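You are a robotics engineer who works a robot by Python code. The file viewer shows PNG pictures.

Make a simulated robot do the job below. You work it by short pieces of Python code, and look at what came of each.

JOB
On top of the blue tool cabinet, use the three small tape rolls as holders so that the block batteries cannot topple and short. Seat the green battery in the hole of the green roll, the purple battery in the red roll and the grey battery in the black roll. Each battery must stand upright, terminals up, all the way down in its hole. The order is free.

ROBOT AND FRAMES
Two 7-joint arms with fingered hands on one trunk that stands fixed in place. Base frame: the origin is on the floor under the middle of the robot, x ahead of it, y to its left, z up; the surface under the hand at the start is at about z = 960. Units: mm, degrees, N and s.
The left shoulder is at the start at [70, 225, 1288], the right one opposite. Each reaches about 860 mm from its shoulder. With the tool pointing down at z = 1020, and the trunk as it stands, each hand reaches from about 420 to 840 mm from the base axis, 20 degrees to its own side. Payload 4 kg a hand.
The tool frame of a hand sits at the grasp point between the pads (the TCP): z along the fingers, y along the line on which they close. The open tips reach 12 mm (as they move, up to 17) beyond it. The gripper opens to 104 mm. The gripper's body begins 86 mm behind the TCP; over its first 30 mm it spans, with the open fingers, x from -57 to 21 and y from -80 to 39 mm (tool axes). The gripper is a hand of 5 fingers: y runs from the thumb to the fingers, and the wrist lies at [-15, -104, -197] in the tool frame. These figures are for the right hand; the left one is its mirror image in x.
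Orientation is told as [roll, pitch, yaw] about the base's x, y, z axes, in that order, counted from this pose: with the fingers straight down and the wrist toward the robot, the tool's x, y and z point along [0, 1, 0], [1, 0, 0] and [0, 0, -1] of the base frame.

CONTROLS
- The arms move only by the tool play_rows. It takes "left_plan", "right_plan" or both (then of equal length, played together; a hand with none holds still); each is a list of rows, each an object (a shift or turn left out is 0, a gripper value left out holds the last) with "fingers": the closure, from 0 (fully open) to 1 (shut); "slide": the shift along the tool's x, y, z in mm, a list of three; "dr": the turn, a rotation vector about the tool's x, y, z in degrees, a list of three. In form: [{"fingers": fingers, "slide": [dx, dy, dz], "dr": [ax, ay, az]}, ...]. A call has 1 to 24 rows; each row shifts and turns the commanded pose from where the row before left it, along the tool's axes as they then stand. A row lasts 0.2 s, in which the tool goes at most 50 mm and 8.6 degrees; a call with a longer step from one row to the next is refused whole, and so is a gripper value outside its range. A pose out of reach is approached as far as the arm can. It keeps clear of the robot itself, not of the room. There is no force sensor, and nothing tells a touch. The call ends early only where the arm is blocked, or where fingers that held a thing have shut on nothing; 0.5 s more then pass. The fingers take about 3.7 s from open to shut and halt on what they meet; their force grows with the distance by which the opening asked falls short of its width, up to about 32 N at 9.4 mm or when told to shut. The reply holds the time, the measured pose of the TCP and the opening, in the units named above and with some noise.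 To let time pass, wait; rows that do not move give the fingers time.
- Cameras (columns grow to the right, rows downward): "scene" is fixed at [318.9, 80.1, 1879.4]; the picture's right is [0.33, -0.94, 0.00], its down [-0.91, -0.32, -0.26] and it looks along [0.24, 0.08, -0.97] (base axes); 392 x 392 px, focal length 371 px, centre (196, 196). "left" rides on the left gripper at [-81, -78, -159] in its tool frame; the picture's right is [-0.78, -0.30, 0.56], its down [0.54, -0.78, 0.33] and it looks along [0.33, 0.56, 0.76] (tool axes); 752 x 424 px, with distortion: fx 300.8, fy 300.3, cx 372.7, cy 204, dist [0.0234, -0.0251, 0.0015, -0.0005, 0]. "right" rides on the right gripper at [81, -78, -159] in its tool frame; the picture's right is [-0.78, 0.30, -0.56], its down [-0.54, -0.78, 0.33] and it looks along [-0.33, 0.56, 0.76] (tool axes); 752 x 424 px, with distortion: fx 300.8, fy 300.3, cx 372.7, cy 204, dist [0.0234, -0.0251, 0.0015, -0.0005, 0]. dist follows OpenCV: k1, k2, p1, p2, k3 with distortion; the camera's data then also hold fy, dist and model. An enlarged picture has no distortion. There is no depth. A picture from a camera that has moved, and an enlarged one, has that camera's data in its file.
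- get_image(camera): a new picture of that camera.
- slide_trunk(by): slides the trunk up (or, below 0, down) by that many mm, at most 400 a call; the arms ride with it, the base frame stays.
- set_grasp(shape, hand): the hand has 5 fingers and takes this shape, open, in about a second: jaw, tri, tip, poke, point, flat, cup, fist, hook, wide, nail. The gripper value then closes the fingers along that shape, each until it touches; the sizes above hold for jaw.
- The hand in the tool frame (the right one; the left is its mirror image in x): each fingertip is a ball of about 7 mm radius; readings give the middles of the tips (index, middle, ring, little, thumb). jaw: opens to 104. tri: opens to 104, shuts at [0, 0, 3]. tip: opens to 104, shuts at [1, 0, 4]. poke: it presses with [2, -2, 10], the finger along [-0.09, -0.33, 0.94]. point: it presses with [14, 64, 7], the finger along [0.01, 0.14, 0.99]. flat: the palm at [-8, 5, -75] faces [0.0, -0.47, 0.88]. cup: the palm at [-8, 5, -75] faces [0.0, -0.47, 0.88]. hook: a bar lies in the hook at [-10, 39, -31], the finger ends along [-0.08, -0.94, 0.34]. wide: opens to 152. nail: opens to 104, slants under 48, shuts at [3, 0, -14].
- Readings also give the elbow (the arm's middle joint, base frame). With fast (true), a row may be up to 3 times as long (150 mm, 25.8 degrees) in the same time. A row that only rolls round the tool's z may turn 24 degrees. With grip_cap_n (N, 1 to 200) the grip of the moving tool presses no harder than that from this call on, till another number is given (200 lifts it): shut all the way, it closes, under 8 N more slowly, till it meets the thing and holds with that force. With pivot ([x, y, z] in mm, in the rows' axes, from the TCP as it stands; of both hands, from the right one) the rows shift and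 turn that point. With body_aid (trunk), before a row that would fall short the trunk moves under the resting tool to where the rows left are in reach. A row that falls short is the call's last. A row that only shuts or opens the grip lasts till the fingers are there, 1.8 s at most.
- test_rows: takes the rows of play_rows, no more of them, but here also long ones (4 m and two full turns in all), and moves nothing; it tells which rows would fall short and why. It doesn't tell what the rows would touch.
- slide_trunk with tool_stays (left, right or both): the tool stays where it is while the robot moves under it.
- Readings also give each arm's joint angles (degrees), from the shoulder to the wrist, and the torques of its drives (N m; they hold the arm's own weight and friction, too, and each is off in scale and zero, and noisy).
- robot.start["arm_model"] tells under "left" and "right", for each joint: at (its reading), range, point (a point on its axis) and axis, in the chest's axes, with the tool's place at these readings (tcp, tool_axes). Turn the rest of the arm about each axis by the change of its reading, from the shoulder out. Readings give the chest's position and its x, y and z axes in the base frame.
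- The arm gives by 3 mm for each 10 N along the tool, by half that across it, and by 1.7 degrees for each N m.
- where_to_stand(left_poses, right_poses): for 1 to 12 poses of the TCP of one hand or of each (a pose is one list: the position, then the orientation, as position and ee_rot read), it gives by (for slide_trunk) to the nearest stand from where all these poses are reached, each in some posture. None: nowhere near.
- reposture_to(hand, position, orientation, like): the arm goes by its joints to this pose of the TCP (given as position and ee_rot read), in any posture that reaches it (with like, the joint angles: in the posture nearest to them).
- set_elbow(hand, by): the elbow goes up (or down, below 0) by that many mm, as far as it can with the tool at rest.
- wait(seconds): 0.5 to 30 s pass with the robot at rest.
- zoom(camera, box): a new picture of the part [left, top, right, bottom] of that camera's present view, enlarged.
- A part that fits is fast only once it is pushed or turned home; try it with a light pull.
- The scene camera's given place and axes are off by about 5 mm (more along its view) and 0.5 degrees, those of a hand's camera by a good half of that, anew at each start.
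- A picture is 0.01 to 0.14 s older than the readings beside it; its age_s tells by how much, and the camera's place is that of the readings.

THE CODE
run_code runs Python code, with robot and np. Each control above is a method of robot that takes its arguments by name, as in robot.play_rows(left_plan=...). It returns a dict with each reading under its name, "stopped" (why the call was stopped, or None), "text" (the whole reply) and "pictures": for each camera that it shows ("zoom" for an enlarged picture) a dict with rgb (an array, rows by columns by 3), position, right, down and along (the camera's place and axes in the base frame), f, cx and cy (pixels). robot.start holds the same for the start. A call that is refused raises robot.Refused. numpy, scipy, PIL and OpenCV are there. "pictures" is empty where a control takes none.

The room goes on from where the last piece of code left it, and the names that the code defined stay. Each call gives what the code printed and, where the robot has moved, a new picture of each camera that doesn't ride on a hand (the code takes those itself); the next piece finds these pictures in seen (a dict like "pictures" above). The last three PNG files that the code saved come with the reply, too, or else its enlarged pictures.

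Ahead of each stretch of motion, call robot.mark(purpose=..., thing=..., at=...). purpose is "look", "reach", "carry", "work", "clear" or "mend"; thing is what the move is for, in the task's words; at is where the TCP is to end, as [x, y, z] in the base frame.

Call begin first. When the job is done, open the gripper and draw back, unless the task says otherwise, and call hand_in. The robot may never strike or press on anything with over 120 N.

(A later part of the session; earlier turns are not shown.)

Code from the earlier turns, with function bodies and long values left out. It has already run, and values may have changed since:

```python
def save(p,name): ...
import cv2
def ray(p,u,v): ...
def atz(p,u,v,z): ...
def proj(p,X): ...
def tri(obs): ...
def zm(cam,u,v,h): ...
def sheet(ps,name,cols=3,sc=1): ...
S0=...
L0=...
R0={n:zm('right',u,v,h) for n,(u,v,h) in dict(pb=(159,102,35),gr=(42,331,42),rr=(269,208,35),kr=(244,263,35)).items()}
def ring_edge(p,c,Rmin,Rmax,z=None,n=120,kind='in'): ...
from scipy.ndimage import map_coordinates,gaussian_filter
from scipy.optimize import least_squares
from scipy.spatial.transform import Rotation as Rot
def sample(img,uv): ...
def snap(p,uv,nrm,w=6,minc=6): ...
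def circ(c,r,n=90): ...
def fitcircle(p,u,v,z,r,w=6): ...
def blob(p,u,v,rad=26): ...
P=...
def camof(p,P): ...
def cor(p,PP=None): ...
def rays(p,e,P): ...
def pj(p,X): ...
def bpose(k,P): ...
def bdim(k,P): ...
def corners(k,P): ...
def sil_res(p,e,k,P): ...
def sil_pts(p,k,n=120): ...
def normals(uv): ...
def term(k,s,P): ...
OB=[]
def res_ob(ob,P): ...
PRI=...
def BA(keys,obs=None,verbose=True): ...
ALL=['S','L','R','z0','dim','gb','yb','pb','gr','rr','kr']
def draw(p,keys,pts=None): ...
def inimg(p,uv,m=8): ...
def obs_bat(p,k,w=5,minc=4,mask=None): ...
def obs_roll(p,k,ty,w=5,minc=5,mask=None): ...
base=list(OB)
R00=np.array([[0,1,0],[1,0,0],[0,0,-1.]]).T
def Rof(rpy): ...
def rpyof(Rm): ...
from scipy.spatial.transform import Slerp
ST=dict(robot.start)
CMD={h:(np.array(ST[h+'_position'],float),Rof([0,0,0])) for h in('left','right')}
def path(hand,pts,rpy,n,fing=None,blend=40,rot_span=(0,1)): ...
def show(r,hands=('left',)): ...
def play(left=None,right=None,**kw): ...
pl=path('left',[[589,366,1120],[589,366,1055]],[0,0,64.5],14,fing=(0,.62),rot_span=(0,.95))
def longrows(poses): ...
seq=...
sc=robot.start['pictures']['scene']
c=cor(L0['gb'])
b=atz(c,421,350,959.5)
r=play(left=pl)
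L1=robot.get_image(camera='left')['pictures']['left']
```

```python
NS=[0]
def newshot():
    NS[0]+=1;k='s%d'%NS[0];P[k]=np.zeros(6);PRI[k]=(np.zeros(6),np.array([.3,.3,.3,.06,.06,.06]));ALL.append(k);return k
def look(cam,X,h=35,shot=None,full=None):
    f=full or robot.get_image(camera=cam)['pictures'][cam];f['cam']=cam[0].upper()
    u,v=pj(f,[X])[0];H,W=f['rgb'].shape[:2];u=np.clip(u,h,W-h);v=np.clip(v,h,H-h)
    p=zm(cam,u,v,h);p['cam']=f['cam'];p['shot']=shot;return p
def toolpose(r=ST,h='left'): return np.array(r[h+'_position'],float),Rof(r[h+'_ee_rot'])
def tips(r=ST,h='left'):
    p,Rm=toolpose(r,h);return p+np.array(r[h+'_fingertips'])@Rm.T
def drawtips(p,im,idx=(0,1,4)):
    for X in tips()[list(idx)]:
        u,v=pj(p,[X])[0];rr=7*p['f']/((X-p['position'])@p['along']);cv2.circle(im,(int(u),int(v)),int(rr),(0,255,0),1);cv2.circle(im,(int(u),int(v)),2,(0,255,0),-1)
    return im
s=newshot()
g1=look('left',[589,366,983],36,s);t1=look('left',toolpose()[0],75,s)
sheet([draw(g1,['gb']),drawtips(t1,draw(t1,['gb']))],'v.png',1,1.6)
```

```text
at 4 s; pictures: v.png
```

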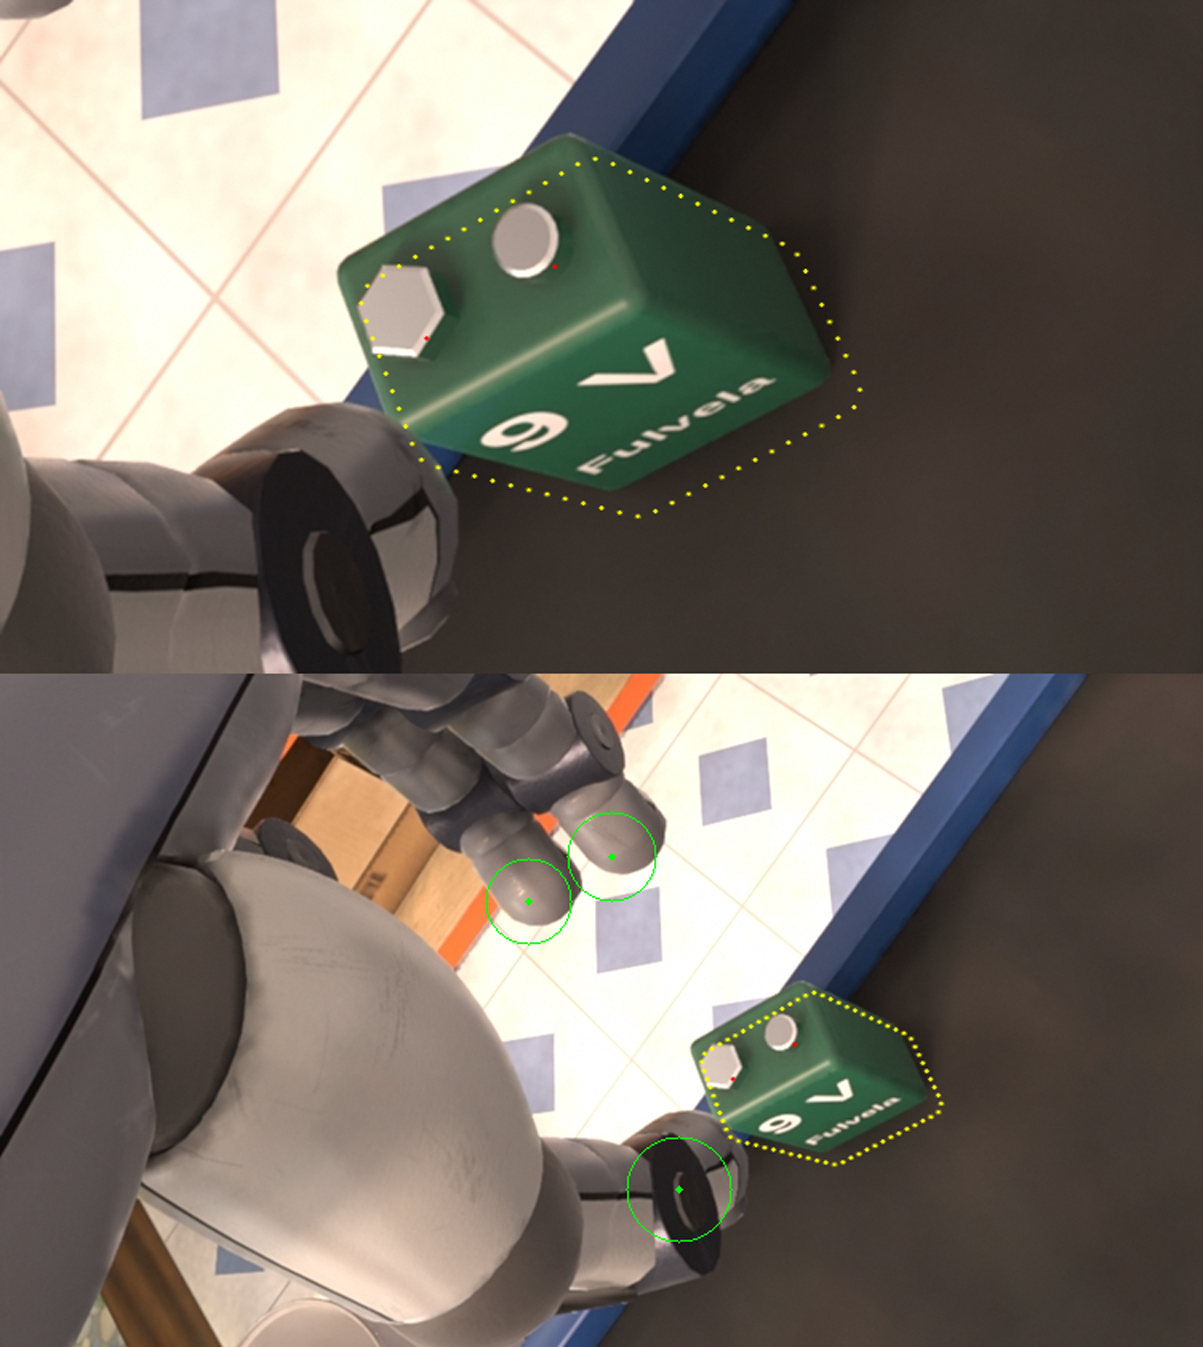

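```python
sL0=newshot();sR0=newshot()
for p in L0.values(): p['shot']=sL0
for p in R0.values(): p['shot']=sR0
for ty,(u,v) in(('h',(402/1.6,308/1.6)),('r',(524/1.6,239/1.6))):
    b=blob(g1,u,v);print(u,v,b);OB.append((ty,g1,np.array([b[:2]]),'gb'))
BA(ALL,verbose=False)
ob=obs_bat(g1,'gb',7,3,mask=lambda uv:np.hypot(uv[:,0]-255,uv[:,1]-265)>25);OB.append(ob)
BA(ALL)
a=res_ob(ob,P);print(len(a),a.mean(),a.std())
sheet([draw(g1,['gb'],ob[2]),drawtips(t1,draw(t1,['gb']))],'v.png',1,1.6)
Rt=np.stack([g1['right'],g1['down'],g1['along']],1);print(toolpose()[1].T@(g1['position']-toolpose()[0]),toolpose()[1].T@Rt)
```

```text
251.25 192.5 (np.float64(249.19691325172965), np.float64(191.63863757317722), 1879)
327.5 149.375 (np.float64(325.86213408876296), np.float64(148.5986779981114), 1059)
cost 20.2
S [-1.97  5.85 -1.72 -0.01  0.12  0.44] +- [1.68 1.72 2.65 0.1  0.1  0.14]
L [-1.17  1.85 -4.34 -0.09 -0.   -0.3 ] +- [1.22 0.9  1.56 0.11 0.1  0.13]
R [-0.77 -0.03  1.44  0.1  -0.1  -0.12] +- [1.45 1.27 1.64 0.12 0.12 0.13]
z0 [959.2] +- [2.29]
dim [26.16 17.07 44.45  2.25 47.22  6.43] +- [0.15 0.13 0.32 0.22 0.28 0.07]
gb [586.53 367.9  -25.34] +- [0.65 0.62 0.47]
yb [485.56 285.98 -43.76] +- [0.74 0.67 0.48]
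pb [753.   197.3    8.98] +- [1.1  1.04 0.35]
gr [470.85 130.78  19.19  17.31  31.07] +- [0.97 1.05 0.38 0.08 0.12]
rr [708.33   2.04  19.1   17.31  31.09] +- [1.36 1.51 0.19 0.08 0.13]
kr [617.26  -8.12  24.75  17.38  24.85] +- [1.25 1.5  0.22 0.08 0.11]
s1 [ 0.06  0.04 -0.05 -0.    0.01 -0.  ] +- [0.3  0.29 0.3  0.06 0.06 0.06]
s2 [-0.08  0.    0.01 -0.   -0.01 -0.01] +- [0.29 0.3  0.3  0.06 0.06 0.06]
s3 [-0.02 -0.    0.01  0.01 -0.01 -0.01] +- [0.3  0.3  0.3  0.06 0.06 0.06]
75 -0.03481018643542647 0.16699716821684524
[ -82.1   -77.43 -159.48] [[-0.78  0.54  0.33]
 [-0.3  -0.78  0.56]
 [ 0.56  0.33  0.76]]
at 4 s; pictures: v.png
```

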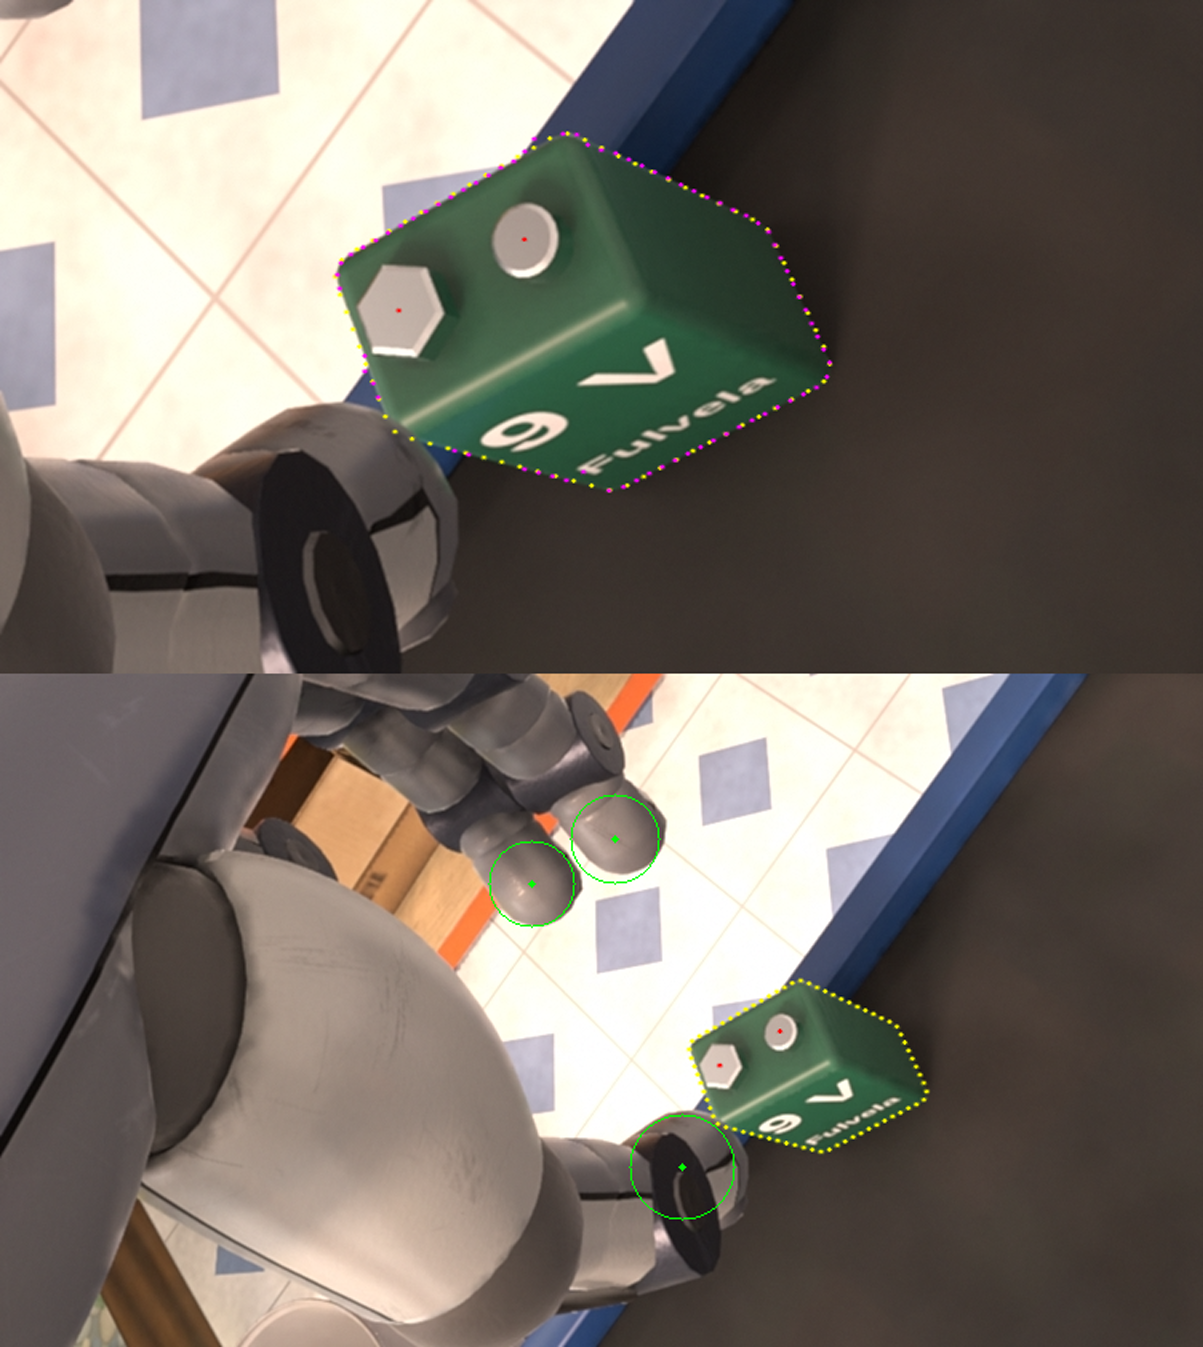

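```python
robot.mark(purpose='reach',thing='green battery',at=[587.4,368.5,998.5])
r=play(left=path('left',[[587.4,368.5,1030],[587.4,368.5,998.5]],[0,0,64.7],6,fing=(.62,.68)))
s=newshot()
g2=look('left',[586.5,368,985],60,s)
sheet([drawtips(g2,draw(g2,['gb']))],'v.png',1,1.6)
c,Rb=bpose('gb',P);print((tips()-c)@Rb)
```

```text
t 5.8 stopped None
  left position [586.6, 366.9, 998.9]
  left ee_rot [0.1, -0.1, 64.4]
  left opening 33.3
  left fingertips [[-7.7, 24.1, 4.2], [8.5, 24.7, 3.6], [24.7, -6.6, -55.6], [36.1, -8.2, -62.0], [0.2, -24.8, 2.8]]
  left joint angles [54.7, 46.2, -54.9, 92.8, 29.1, -103.8, 94.3]
  left joint torques [14.89, 4.46, 6.47, 1.96, -0.7, -0.08, 0.0]
  left elbow [272.5, 452.1, 1160.0]
  cmd [587.4 368.5 998.5] [ 0.   0.  64.7]
[[  8.29  23.2   35.53]
 [ -7.91  23.87  36.16]
 [-24.14  -7.46  95.33]
 [-35.54  -9.02 101.75]
 [  0.17 -25.67  36.86]]
at 6 s; pictures: scene, v.png
```

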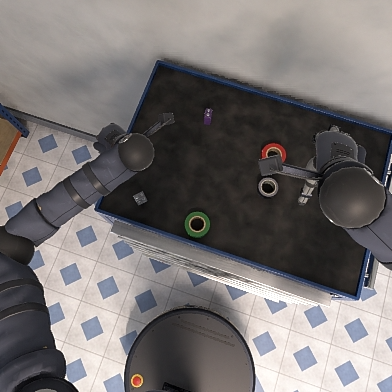

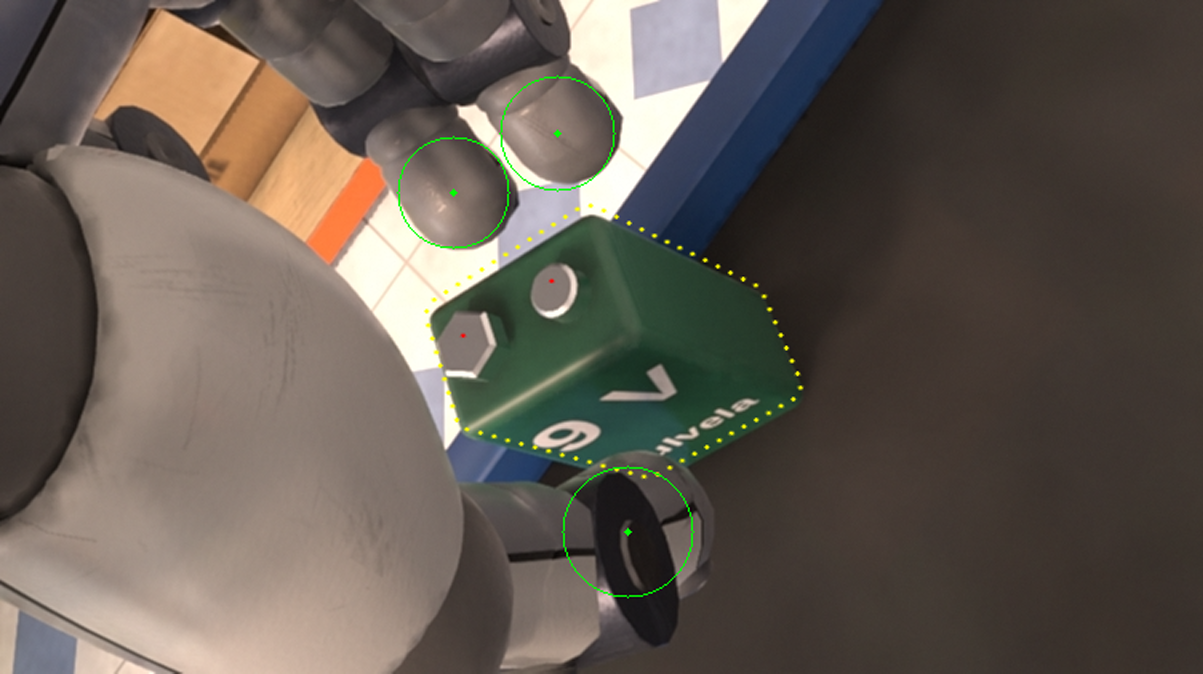

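```python
def tipmask(p,rad=11,idx=(0,1,4)):
    T=tips()[list(idx)];uv=pj(p,T);rr=rad*p['f']/((T-p['position'])@p['along'])
    return lambda a:(np.linalg.norm(a[:,None]-uv[None],axis=2)>rr).all(1)
for ty,(u,v) in(('h',(464/1.6,343/1.6)),('r',(552/1.6,289/1.6))):
    OB.append((ty,g2,np.array([[u,v]]),'gb'))
BA(ALL,verbose=False)
ob=obs_bat(g2,'gb',5,3,mask=tipmask(g2));OB.append(ob);BA(ALL)
c,Rb=bpose('gb',P);print((tips()-c)@Rb)
r=robot.play_rows(left_plan=[{'fingers':1}],grip_cap_n=7.5);show(r)
g3=look('left',[586.5,368,985],60,g2['shot'])
sheet([drawtips(g3,draw(g3,['gb']))],'v.png',1,1.6)
print((tips()-c)@Rb)
```

```text
cost 23.0
S [-1.37  5.86 -2.12 -0.03  0.12  0.44] +- [1.61 1.69 2.35 0.1  0.1  0.14]
L [-0.83  1.51 -4.49 -0.11  0.01 -0.28] +- [1.18 0.87 1.5  0.1  0.09 0.13]
R [-0.35  0.29  1.74  0.09 -0.1  -0.12] +- [1.37 1.2  1.63 0.12 0.12 0.13]
z0 [958.69] +- [2.05]
dim [26.18 17.1  44.44  2.24 47.3   6.43] +- [0.14 0.12 0.3  0.21 0.25 0.07]
gb [586.61 367.5  -25.33] +- [0.59 0.57 0.43]
yb [485.54 285.53 -43.76] +- [0.68 0.6  0.48]
pb [753.17 196.73   8.99] +- [0.97 0.95 0.35]
gr [470.79 130.18  19.27  17.33  31.09] +- [0.93 0.88 0.38 0.07 0.1 ]
rr [708.45   1.31  19.11  17.32  31.12] +- [1.29 1.27 0.18 0.07 0.11]
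kr [617.31  -8.85  24.8   17.4   24.87] +- [1.22 1.23 0.21 0.07 0.09]
s1 [ 0.12  0.28 -0.09 -0.05  0.02 -0.  ] +- [0.26 0.25 0.29 0.05 0.05 0.06]
s2 [-0.07  0.02  0.02  0.   -0.01 -0.02] +- [0.29 0.29 0.3  0.06 0.06 0.06]
s3 [-0.01  0.01  0.01  0.01 -0.01 -0.01] +- [0.3  0.3  0.3  0.06 0.06 0.06]
s4 [-0.07 -0.27  0.04  0.04 -0.01  0.  ] +- [0.26 0.25 0.29 0.05 0.06 0.06]
[[  8.05  23.53  36.04]
 [ -8.14  24.2   36.67]
 [-24.39  -7.12  95.84]
 [-35.78  -8.68 102.26]
 [ -0.08 -25.34  37.37]]
t 7.7 stopped None
  left position [586.6, 366.9, 999.2]
  left ee_rot [0.1, -0.1, 64.4]
  left opening 14.2
  left fingertips [[-7.7, 14.2, 4.1], [9.1, 13.0, 4.6], [24.4, -7.5, -61.0], [36.4, -7.4, -66.7], [-0.1, -13.8, 3.1]]
  left joint angles [54.7, 46.3, -54.9, 92.9, 29.2, -103.8, 94.3]
  left joint torques [14.8, 4.34, 6.36, 1.98, -0.63, -0.17, -0.04]
  left elbow [275.2, 455.2, 1158.3]
  cmd [587.4 368.5 998.5] [ 0.   0.  64.7]
[[  8.01  13.63  36.42]
 [ -8.8   12.51  35.95]
 [-24.08  -8.04 101.54]
 [-36.07  -7.89 107.26]
 [  0.28 -14.34  37.39]]
at 8 s; pictures: scene, v.png
```

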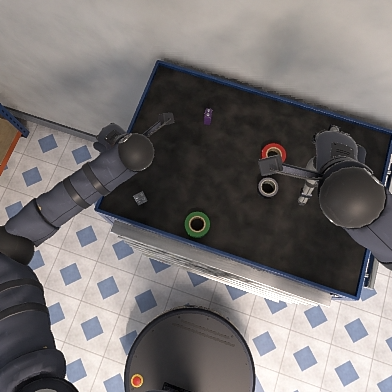

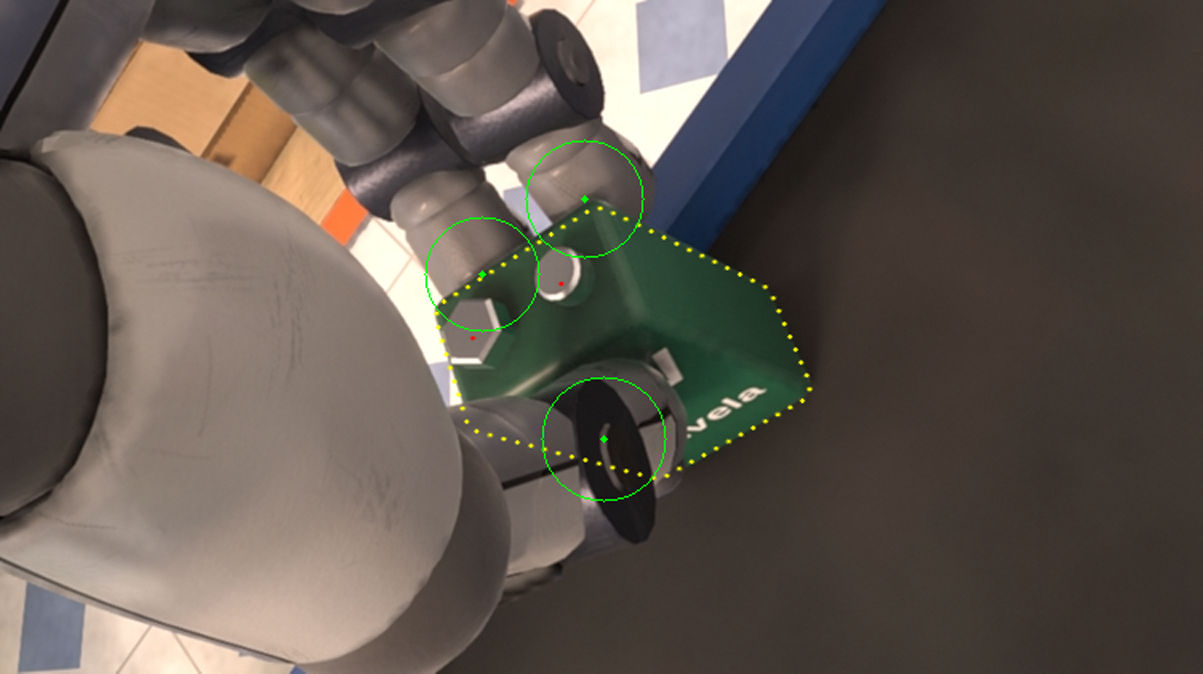

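```python
def inhand(k):
    p,Rm=toolpose();c,Rb=bpose(k,P);return Rm.T@(c-p),Rm.T@Rb
def setheld(k,H):
    p,Rm=toolpose();e=Rot.from_matrix(Rm@H[1]).as_euler('ZYX',degrees=True);P[k]=np.r_[p+Rm@H[0],e[::-1]]
    PRI[k]=(P[k].copy(),np.array([1.5,1.5,.7,4,4,4]))
Hg=inhand('gb');print(Hg)
pl=path('left',[[587.4,368.5,1075],[471.2,131,1075],[471.2,131,1030]],[0,0,46.2],16,blend=40,rot_span=(.12,.9))
print(robot.test_rows(left_plan=pl[0])['text'])
robot.mark(purpose='carry',thing='green battery',at=[471,131,999])
r=play(left=pl)
setheld('gb1',Hg);s=newshot()
g4=look('left',[471,130,985],75,s)
gR=look('right',[471,130,995],55,sR0);gS=look('scene',[471,130,990],22)
sheet([draw(g4,['gb1','gr']),draw(gR,['gb1','gr'])],'v.png',1,1.6)
```

```text
(array([ 0.18,  0.47, 40.51]), array([[-1.,  0.,  0.],
       [ 0.,  1.,  0.],
       [-0.,  0., -1.]]))
every row is in reach
left fingertips at the last pose, as now bent (base frame): [[486.0, 135.0, 1027.0], [473.0, 146.0, 1027.0], [447.0, 143.0, 1092.0], [439.0, 150.0, 1098.0], [461.0, 120.0, 1028.0]]
t 10.2 stopped stopped in row 10 (left hand): the held thing left the tool; the commanded pose is now the measured one
  left position [519.4, 230.9, 1076.0]
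  left ee_rot [-0.1, -0.1, 53.4]
  left opening 0.0
  left fingertips [[-8.5, 3.8, 4.2], [9.3, 2.9, 4.8], [25.1, -7.0, -55.3], [35.4, -8.3, -61.6], [-0.1, -5.0, 3.4]]
  left joint angles [76.8, 43.1, -76.9, 114.3, 48.7, -115.4, 112.9]
  left joint torques [15.05, 0.26, 6.64, -0.17, -0.58, -0.46, -0.04]
  left elbow [320.0, 433.3, 1235.1]
  cmd [ 471.2  131.  1030. ] [ 0.   0.  46.2]
at 10 s; pictures: scene, v.png
```

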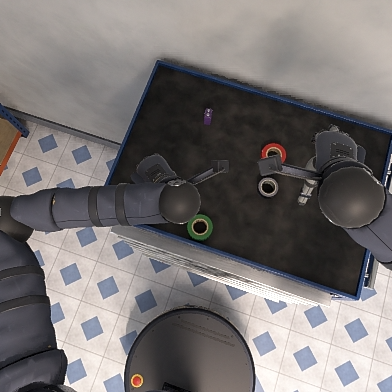

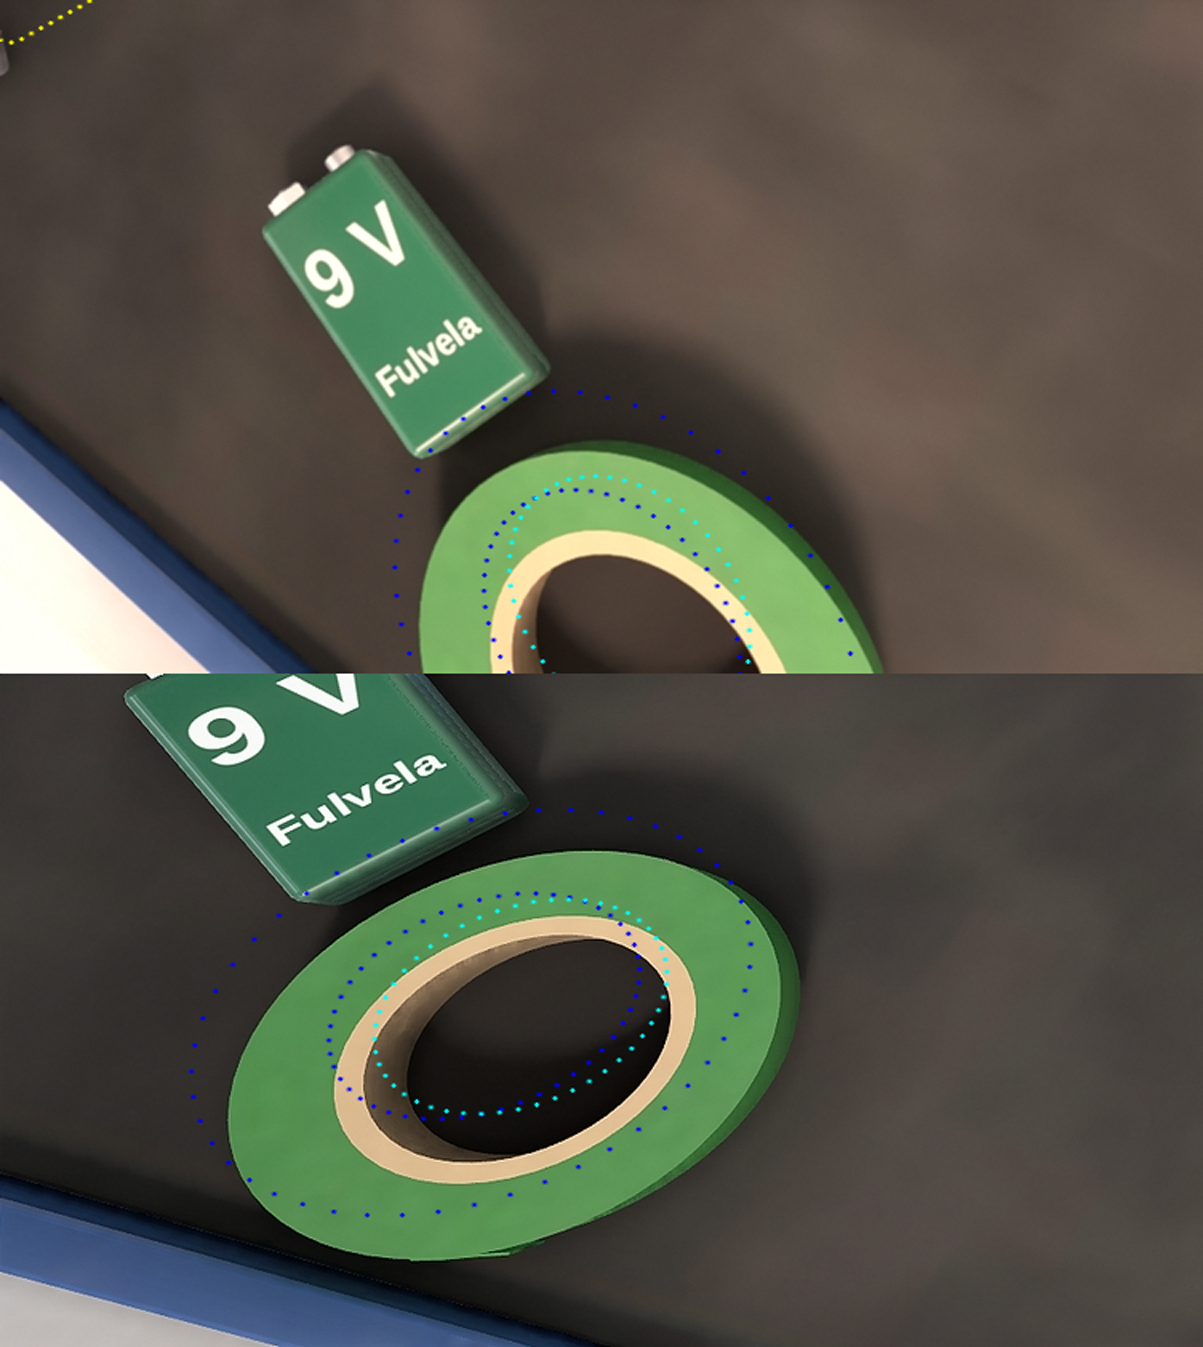

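```python
CMD['left']=toolpose()
print(r['text'])
L2=robot.get_image(camera='left')['pictures']['left'];L2['cam']='L';L2['shot']=s
R2=robot.get_image(camera='right')['pictures']['right'];R2['cam']='R'
sheet([draw(L2,['yb']),R2],'v.png',1,1.6)
S2=look('scene',[490,220,980],50);sheet([S2],'s.png',1,2)
for row in pl[0]: print(row)
```

```text
clock: 10.2
left_position: [519.4, 230.9, 1076.0]
left_ee_rot: [-0.1, -0.1, 53.4]
left_opening: 0.0
left_shape: tri
left_fingertips: [[-8.5, 3.8, 4.2], [9.3, 2.9, 4.8], [25.1, -7.0, -55.3], [35.4, -8.3, -61.6], [-0.1, -5.0, 3.4]]
left_joint angles: [76.8, 43.1, -76.9, 114.3, 48.7, -115.4, 112.9]
left_joint torques: [15.05, 0.26, 6.64, -0.17, -0.58, -0.46, -0.04]
left_elbow: [320.0, 433.3, 1235.1]
right_position: [581.7, -43.1, 1251.7]
right_ee_rot: [0.0, 0.0, -0.1]
right_opening: 103.7
right_shape: jaw
right_fingertips: [[6.1, 58.1, 3.0], [-11.0, 58.6, 3.6], [-27.9, 59.1, -0.3], [-43.1, 57.2, -18.5], [0.0, -59.8, 1.9]]
right_joint angles: [99.6, 22.8, -74.1, 93.5, -114.9, 95.6, -114.0]
right_joint torques: [16.66, 0.46, 5.8, -1.08, -0.69, -0.31, -0.01]
right_elbow: [375.5, -334.7, 1345.8]
left joints allow a turn about the tool's z of: [270.0, -60.0]
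trunk travel left (down, up): [-784.0, 156.0]
chest position: [1.0, -0.2, 1287.6]
chest axes: [[1.0, 0.0001, -0.0002], [-0.0001, 1.0, -0.0007], [0.0002, 0.0007, 1.0]]
stopped in row 10 (left hand): the held thing left the tool; the commanded pose is now the measured one
{'slide': [0.0, 0.0, -5.153], 'dr': [0.0, 0.0, 0.0]}
{'slide': [0.0, 0.0, -12.282], 'dr': [0.0, 0.0, 0.0]}
{'slide': [0.0, 0.0, -18.101], 'dr': [0.0, 0.0, 0.0]}
{'slide': [0.051, -3.757, -22.442], 'dr': [0.0, 0.0, 1.0062]}
{'slide': [-0.082, -20.07, -16.49], 'dr': [0.0, 0.0, 1.7708]}
{'slide': [-1.04, -29.679, -2.032], 'dr': [0.0, 0.0, 1.9678]}
{'slide': [-2.21, -31.817, 0.0], 'dr': [0.0, 0.0, 2.1006]}
{'slide': [-3.483, -32.725, 0.0], 'dr': [0.0, 0.0, 2.1675]}
{'slide': [-4.718, -32.57, 0.0], 'dr': [0.0, 0.0, 2.1675]}
{'slide': [-5.763, -31.369, 0.0], 'dr': [0.0, 0.0, 2.1006]}
{'slide': [-6.472, -29.168, 0.0], 'dr': [0.0, 0.0, 1.9678]}
{'slide': [-6.709, -25.985, 1.059], 'dr': [0.0, 0.0, 1.7708]}
{'slide': [-5.711, -19.596, 9.378], 'dr': [0.0, 0.0, 1.4805]}
{'slide': [-1.262, -3.946, 17.128], 'dr': [0.0, 0.0, 0.0]}
{'slide': [0.0, 0.0, 12.282], 'dr': [0.0, 0.0, 0.0]}
{'slide': [0.0, 0.0, 5.153], 'dr': [0.0, 0.0, 0.0]}
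at 10 s; pictures: v.png, s.png
```

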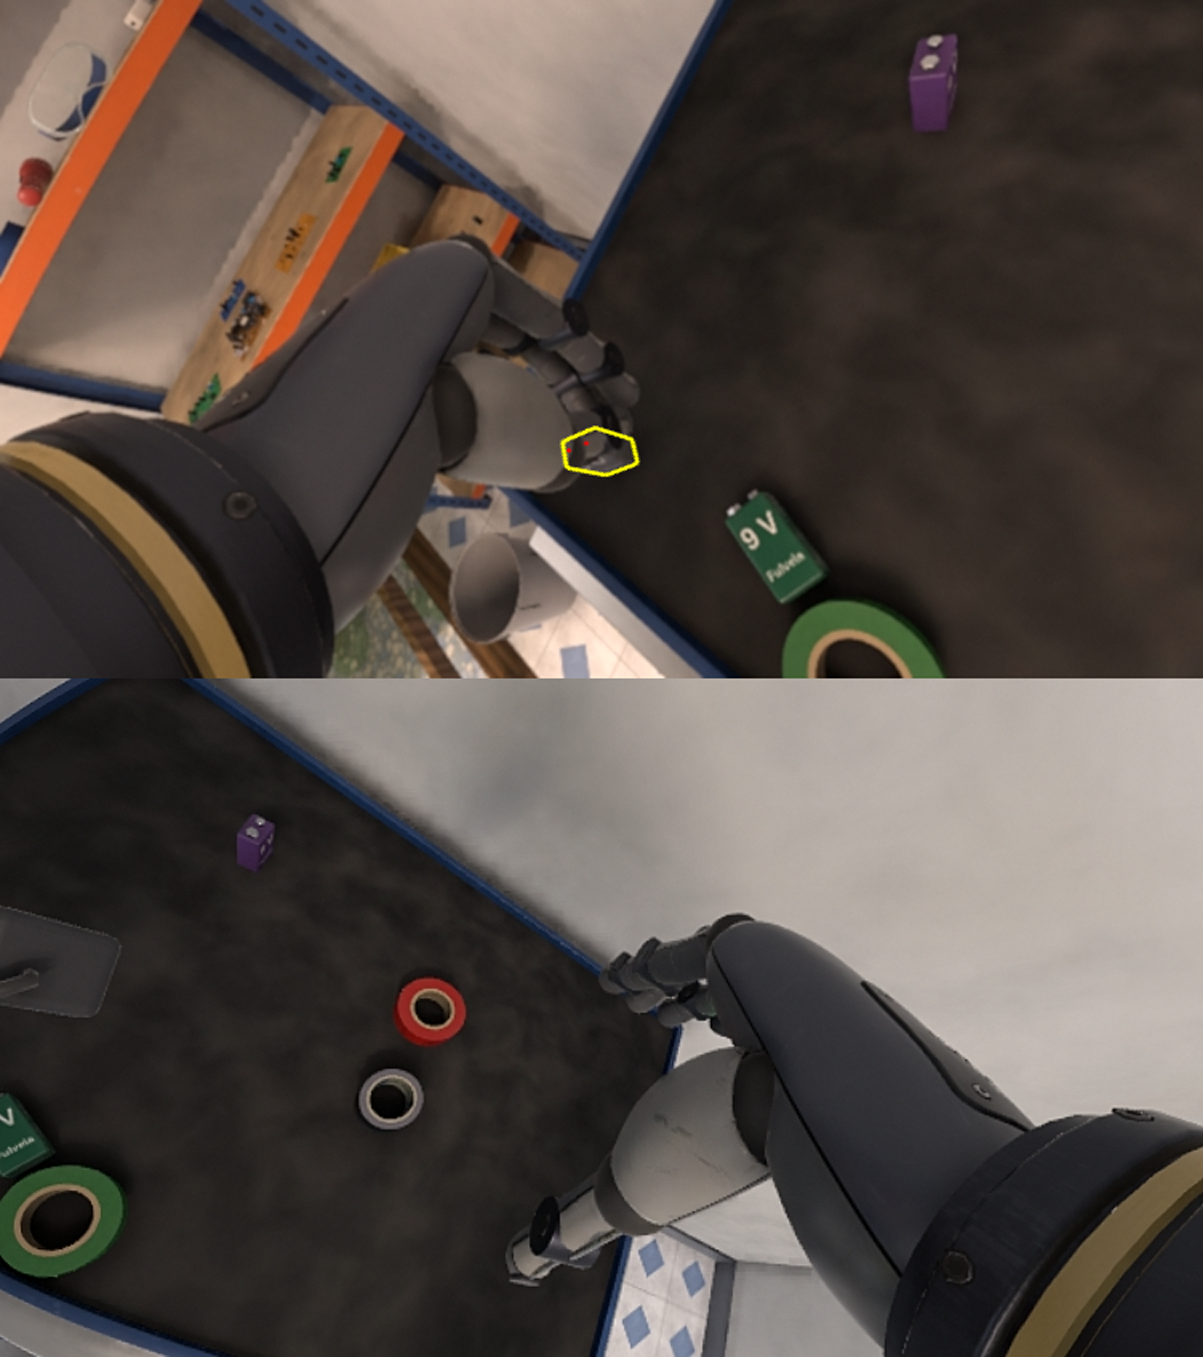

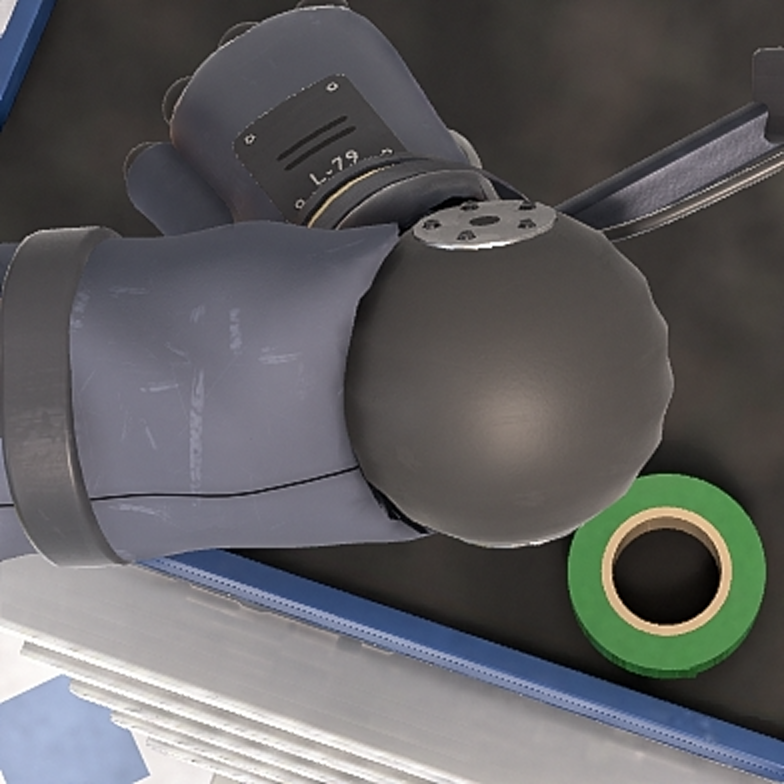

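```python
y1=look('left',[485.5,285.5,985],36,s);p1=look('left',[753,197,985],36,s);gl=look('left',[480,185,968],45,s)
del P['gb1']
# fallen battery
cg=cor(g4);a=atz(cg,312/1.6,180/1.6,967.5);b=atz(cg,478/1.6,415/1.6,972);print(a,b)
ang=np.degrees(np.arctan2(*(a-b)[[1,0]]))
P['gbL']=np.array([b[0],b[1],P['z0'][0]+8.55,-90,0,ang-90+0.]);
P['gbL']=np.array([b[0],b[1],P['z0'][0]+8.55,-90,0,ang-90]);PRI['gbL']=(P['gbL'].copy(),np.array([10,10,.05,.05,.05,10]))
P['gr2']=P['gr'].copy();P['gr2'][:2]=atz(cor(S2),666.5/2,571/2,978)[:2];PRI['gr2']=(P['gr2'].copy(),np.array([10,10,.1,.05,.05]))
for w in(14,6,3):
    o1=obs_bat(gl,'gbL',w);BA(['gbL'],[o1],verbose=w==3)
o2=obs_roll(S2,'gr2','i',2.5);BA(['gr2'],[o2])
sheet([draw(y1,['yb']),draw(p1,['pb']),draw(gl,['gbL']),draw(g4,['gbL','gr2'])],'v.png',2)
AM=robot.start['arm_model']
def fk(h,q,trunk=0):
    m=AM[h];Rm=np.eye(3);t=np.zeros(3);pts=[]
    for i in range(7):
        a=np.array(m['axis'][i]);p=np.array(m['point'][i]);pts.append(Rm@p+t)
        Ri=Rot.from_rotvec(a/np.linalg.norm(a)*np.radians(q[i]-m['at'][i])).as_matrix()
        t=Rm@(p-Ri@p)+t;Rm=Rm@Ri
    o=np.array([0,0,1288+trunk])
    return Rm@np.array(m['tcp'])+t+o,Rm@np.array(m['tool_axes']).T,np.array(pts)+o
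a=fk('left',ST['left_joint angles']);print(a[0],rpyof(a[1]),a[2][3])
def ik(h,pos,Rm,q0,trunk=0,ez=None):
    q0=np.array(q0,float)
    def f(q):
        p,R_,pts=fk(h,q,trunk);return np.r_[p-pos,3*Rot.from_matrix(R_@Rm.T).as_rotvec(degrees=True),0.02*(q-q0),0 if ez is None else 0.2*(pts[3][2]-ez)]
    s_=least_squares(f,q0);return s_.x,np.linalg.norm(s_.fun[:6]),fk(h,s_.x,trunk)[2][3]
def sim(seq,h='left',q=None,trunk=0,ez=None):
    q=ST[h+'_joint angles'] if q is None else q
    for a in seq:
        q,e,el=ik(h,np.array(a[:3]),Rof(a[3:]),q,trunk,ez);print(a,q.round(0),round(e,1),el.round(0))
    return q
q=sim([[485,285,1050,0,0,46],[485,285,996,0,0,46],[500,250,1035,0,0,42],[550,140,1035,0,0,28],[617,-9,1035,0,0,10],[617,-9,996,0,0,10],[550,100,1050,-20,0,0],[484,195,972,-42,0,-9],[484,195,1030,-20,0,-9],[470,150,1040,10,0,-9],[464,122,1030,48,0,-9],[464,122,996,48,0,-9]])
print(Rof([-42,0,-9]))
```

```text
[503.48 199.53 967.5 ] [484.79 157.55 972.  ]
cost 0.3
gbL [485.38 158.69 967.24 -90.    -0.   -24.67] +- [0.18 0.18 0.05 0.05 0.05 0.41]
cost 1.1
gr2 [466.53 121.63  19.27  17.29  31.09] +- [0.11 0.11 0.1  0.04 0.05]
[ 519.    229.59 1075.76] [-0.09 -0.11 53.32] [ 318.35  436.14 1234.5 ]
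[485, 285, 1050, 0, 0, 46] [  73.   58.  -78.  124.   46. -105.  106.] 0.0 [ 255.  494. 1236.]
[485, 285, 996, 0, 0, 46] [  68.   57.  -82.  122.   39. -100.  109.] 0.0 [ 252.  491. 1216.]
[500, 250, 1035, 0, 0, 42] [  72.   52.  -80.  121.   43. -104.  105.] 0.0 [ 280.  472. 1225.]
[550, 140, 1035, 0, 0, 28] [ 75.  35. -82. 109.  42. -99.  97.] 0.0 [ 344.  396. 1219.]
[617, -9, 1035, 0, 0, 10] [ 78.  12. -84.  83.  42. -86.  81.] 0.0 [ 391.  274. 1225.]
[617, -9, 996, 0, 0, 10] [ 75.  12. -86.  82.  39. -83.  83.] 0.0 [ 387.  272. 1206.]
[550, 100, 1050, -20, 0, 0] [ 71.  47. -77. 114.  49. -63.  78.] 0.0 [ 297.  454. 1214.]
[484, 195, 972, -42, 0, -9] [ 47.  71. -72. 110.  91. -21.  29.] 0.1 [ 167.  530. 1205.]
[484, 195, 1030, -20, 0, -9] [ 57.  69. -67. 123.  60. -51.  56.] 0.0 [ 189.  525. 1220.]
[470, 150, 1040, 10, 0, -9] [ 69.  46. -78. 130.  39. -92.  66.] 0.0 [ 298.  449. 1206.]
[464, 122, 1030, 48, 0, -9] [  76.   18.  -99.  117.   28. -124.   63.] 0.0 [ 379.  309. 1209.]
[464, 122, 996, 48, 0, -9] [  73.   18. -102.  115.   25. -121.   65.] 0.0 [ 375.  307. 1192.]
[[ 0.12  0.99 -0.1 ]
 [ 0.73 -0.16 -0.66]
 [-0.67  0.   -0.74]]
at 10 s; pictures: v.png
```

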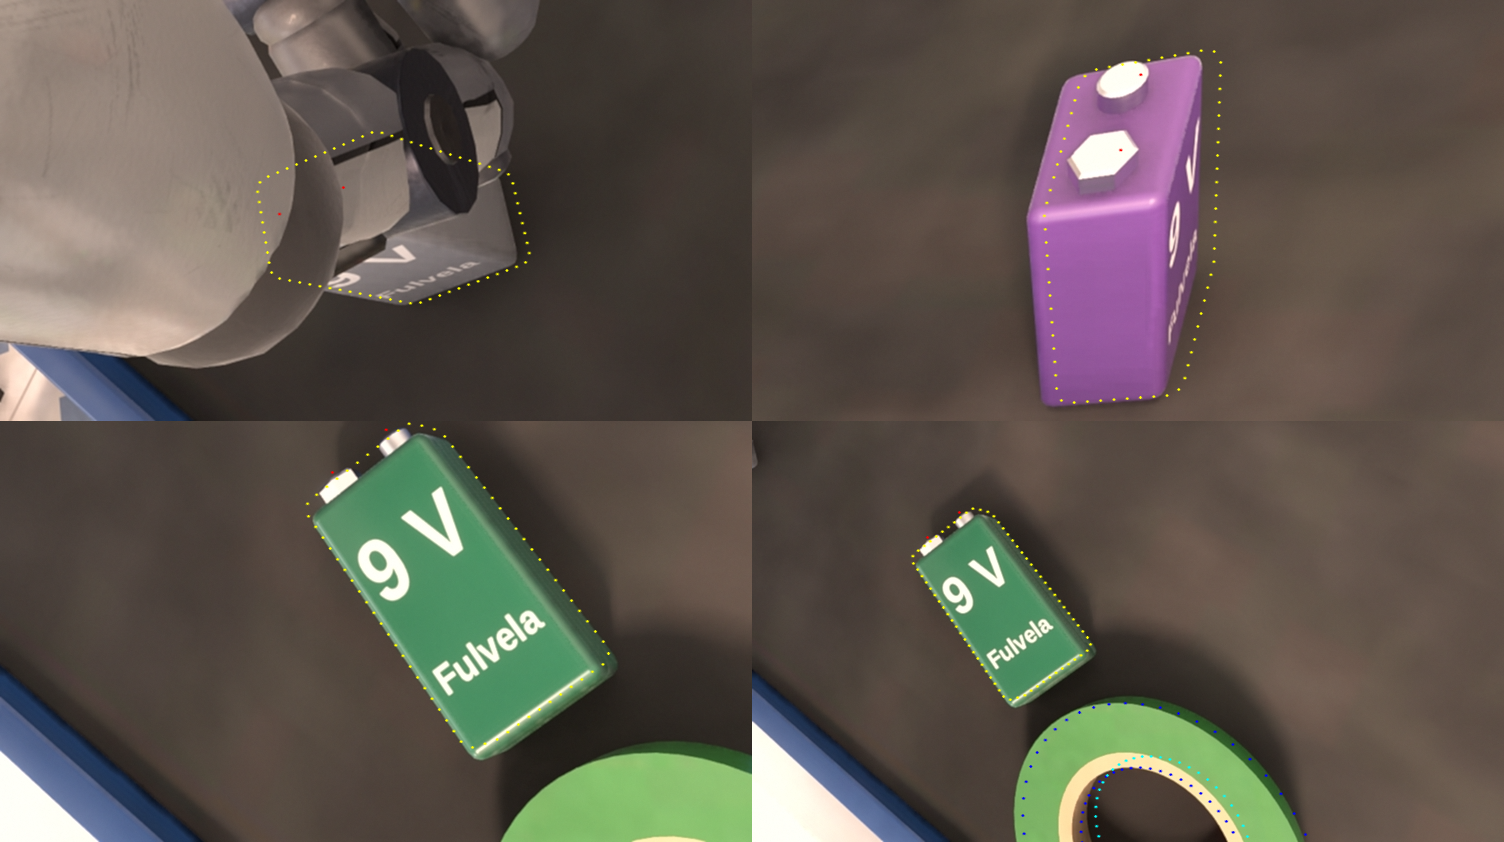

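```python
print(R0['kr']['position'],R2['position'],R0['kr']['along']*100,R2['along']*100,R0['kr']['right']*100,R2['right']*100)
print(g4['position'],L2['position'],p1['position'])
sR2=newshot()
RR={k:look('right',np.r_[P[k][:2],980],36,sR2) for k in('kr','rr','pb')}
for k in ALL:
    if k[0]=='s': PRI[k]=(np.zeros(6),np.array([.6,.6,.6,.08,.08,.08]))
def shiftfit(p,uv,nr,rng=30):
    if '_g' not in p: p['_g']=gaussian_filter(p['rgb'].astype(float),(0.8,0.8,0))
    best=(0,None)
    for dx in range(-rng,rng+1,2):
        for dy in range(-rng,rng+1,2):
            a=uv+[dx,dy];v=np.sqrt(np.linalg.norm(sample(p['_g'],a+2*nr)-sample(p['_g'],a-2*nr),axis=1)).sum()
            if v>best[0]:best=(v,np.array([dx,dy]))
    return best[1]
def auto(p,k,mask=None,rng=30,w=4):
    if k[1]=='b': uv,nr=sil_pts(p,k,90)
    else: q=P[k];uv=pj(p,circ([q[0],q[1],P['z0'][0]+q[2]],q[3],60));nr=normals(uv)
    ok=inimg(p,uv)&(mask(uv) if mask else True)
    if k[1]=='b':
        sc=p['f']/np.linalg.norm(bpose(k,P)[0]-p['position'])
        for s_ in(1,-1): ok&=np.linalg.norm(uv-pj(p,[term(k,s_,P)])[0],axis=1)>5*sc+w
    d=shiftfit(p,uv[ok],nr[ok],rng);e,o2=snap(p,uv+d,nr,w,3);print(k,p['cam'],'shift',d,(ok&o2).sum())
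    return ('sil' if k[1]=='b' else 'i',p,e[ok&o2],k)
for k,p in RR.items(): OB.append(auto(p,k))
OB.append(auto(p1,'pb'))
OB.append(auto(y1,'yb',mask=lambda uv:(uv[:,1]+0.72*uv[:,0]>560)))
OB.append(auto(S2,'gr2'));OB.append(auto(g4,'gr2',rng=12));gR=look('right',[466,121,980],42,sR2);OB.append(auto(gR,'gr2',rng=12))
ALL.append('gr2');BA(ALL)
PRI['gbL'][0][2]=P['z0'][0]+8.55
o1=auto(g4,'gbL');BA(['gbL'],[o1]);o1=obs_bat(gl,'gbL',4);BA(['gbL'],[o1])
sheet([draw(y1,['yb']),draw(p1,['pb']),draw(gl,['gbL']),draw(g4,['gbL','gr2'])],'v.png',2)
```

```text
[ 504.3   35.6 1411.8] [ 504.3   37.1 1411. ] [ 55.51 -33.52 -76.12] [ 55.64 -33.48 -76.05] [ 29.62 -77.55  55.75] [ 29.62 -77.52  55.79]
[ 537.5  120.2 1235.7] [ 537.5  120.2 1235.7] [ 537.5  120.2 1235.7]
kr R shift [-2 -4] 59
rr R shift [-2 -2] 60
pb R shift [-4 -2] 84
pb L shift [-18   4] 81
yb L shift [-12   2] 31
gr2 S shift [0 0] 60
gr2 L shift [-10   0] 26
gr2 R shift [-2 -4] 60
cost 29.6
S [-1.95  6.25 -2.15 -0.02  0.13  0.53] +- [1.61 1.6  2.24 0.09 0.09 0.13]
L [-0.71  1.63 -4.77 -0.05  0.05 -0.2 ] +- [1.21 0.95 1.5  0.1  0.09 0.12]
R [-0.4   0.74  1.    0.02 -0.05 -0.04] +- [1.35 1.17 1.63 0.11 0.11 0.12]
z0 [959.07] +- [1.95]
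dim [26.17 17.08 44.38  2.22 47.26  6.43] +- [0.13 0.11 0.26 0.19 0.22 0.07]
gb [586.52 367.58 -25.42] +- [0.79 0.75 0.43]
yb [485.35 285.79 -43.85] +- [0.78 0.74 0.45]
pb [752.74 196.61   8.94] +- [1.03 1.   0.29]
gr [470.35 130.53  19.27  17.32  31.08] +- [0.94 0.89 0.36 0.06 0.09]
rr [707.69   1.35  19.12  17.32  31.1 ] +- [1.24 1.2  0.18 0.06 0.1 ]
kr [616.58  -8.66  24.79  17.39  24.85] +- [1.18 1.15 0.2  0.06 0.08]
s1 [-0.17  0.4  -0.12 -0.02 -0.01  0.  ] +- [0.44 0.44 0.55 0.07 0.07 0.08]
s2 [-0.46  0.22  0.13 -0.01 -0.03 -0.03] +- [0.54 0.55 0.52 0.07 0.07 0.06]
s3 [-0.25 -0.14  0.18  0.03 -0.03 -0.01] +- [0.49 0.49 0.46 0.06 0.07 0.06]
s4 [-0.46 -0.35  0.08  0.02 -0.04  0.01] +- [0.43 0.43 0.54 0.07 0.07 0.08]
s5 [ 1.03 -0.13 -0.23  0.01  0.08  0.  ] +- [0.43 0.46 0.44 0.07 0.07 0.06]
s6 [ 0.21  0.2  -0.15 -0.03  0.02  0.  ] +- [0.49 0.5  0.46 0.06 0.07 0.06]
gr2 [466.05 121.98  19.27  17.3   31.09] +- [0.95 0.91 0.1  0.04 0.05]
gbL L shift [10  8] 77
cost 0.4
gbL [485.39 155.46 967.62 -90.     0.   -24.74] +- [0.16 0.14 0.05 0.05 0.05 0.38]
cost 0.2
gbL [485.4  155.46 967.62 -90.     0.   -24.79] +- [0.16 0.14 0.05 0.05 0.05 0.38]
at 10 s; pictures: v.png
```

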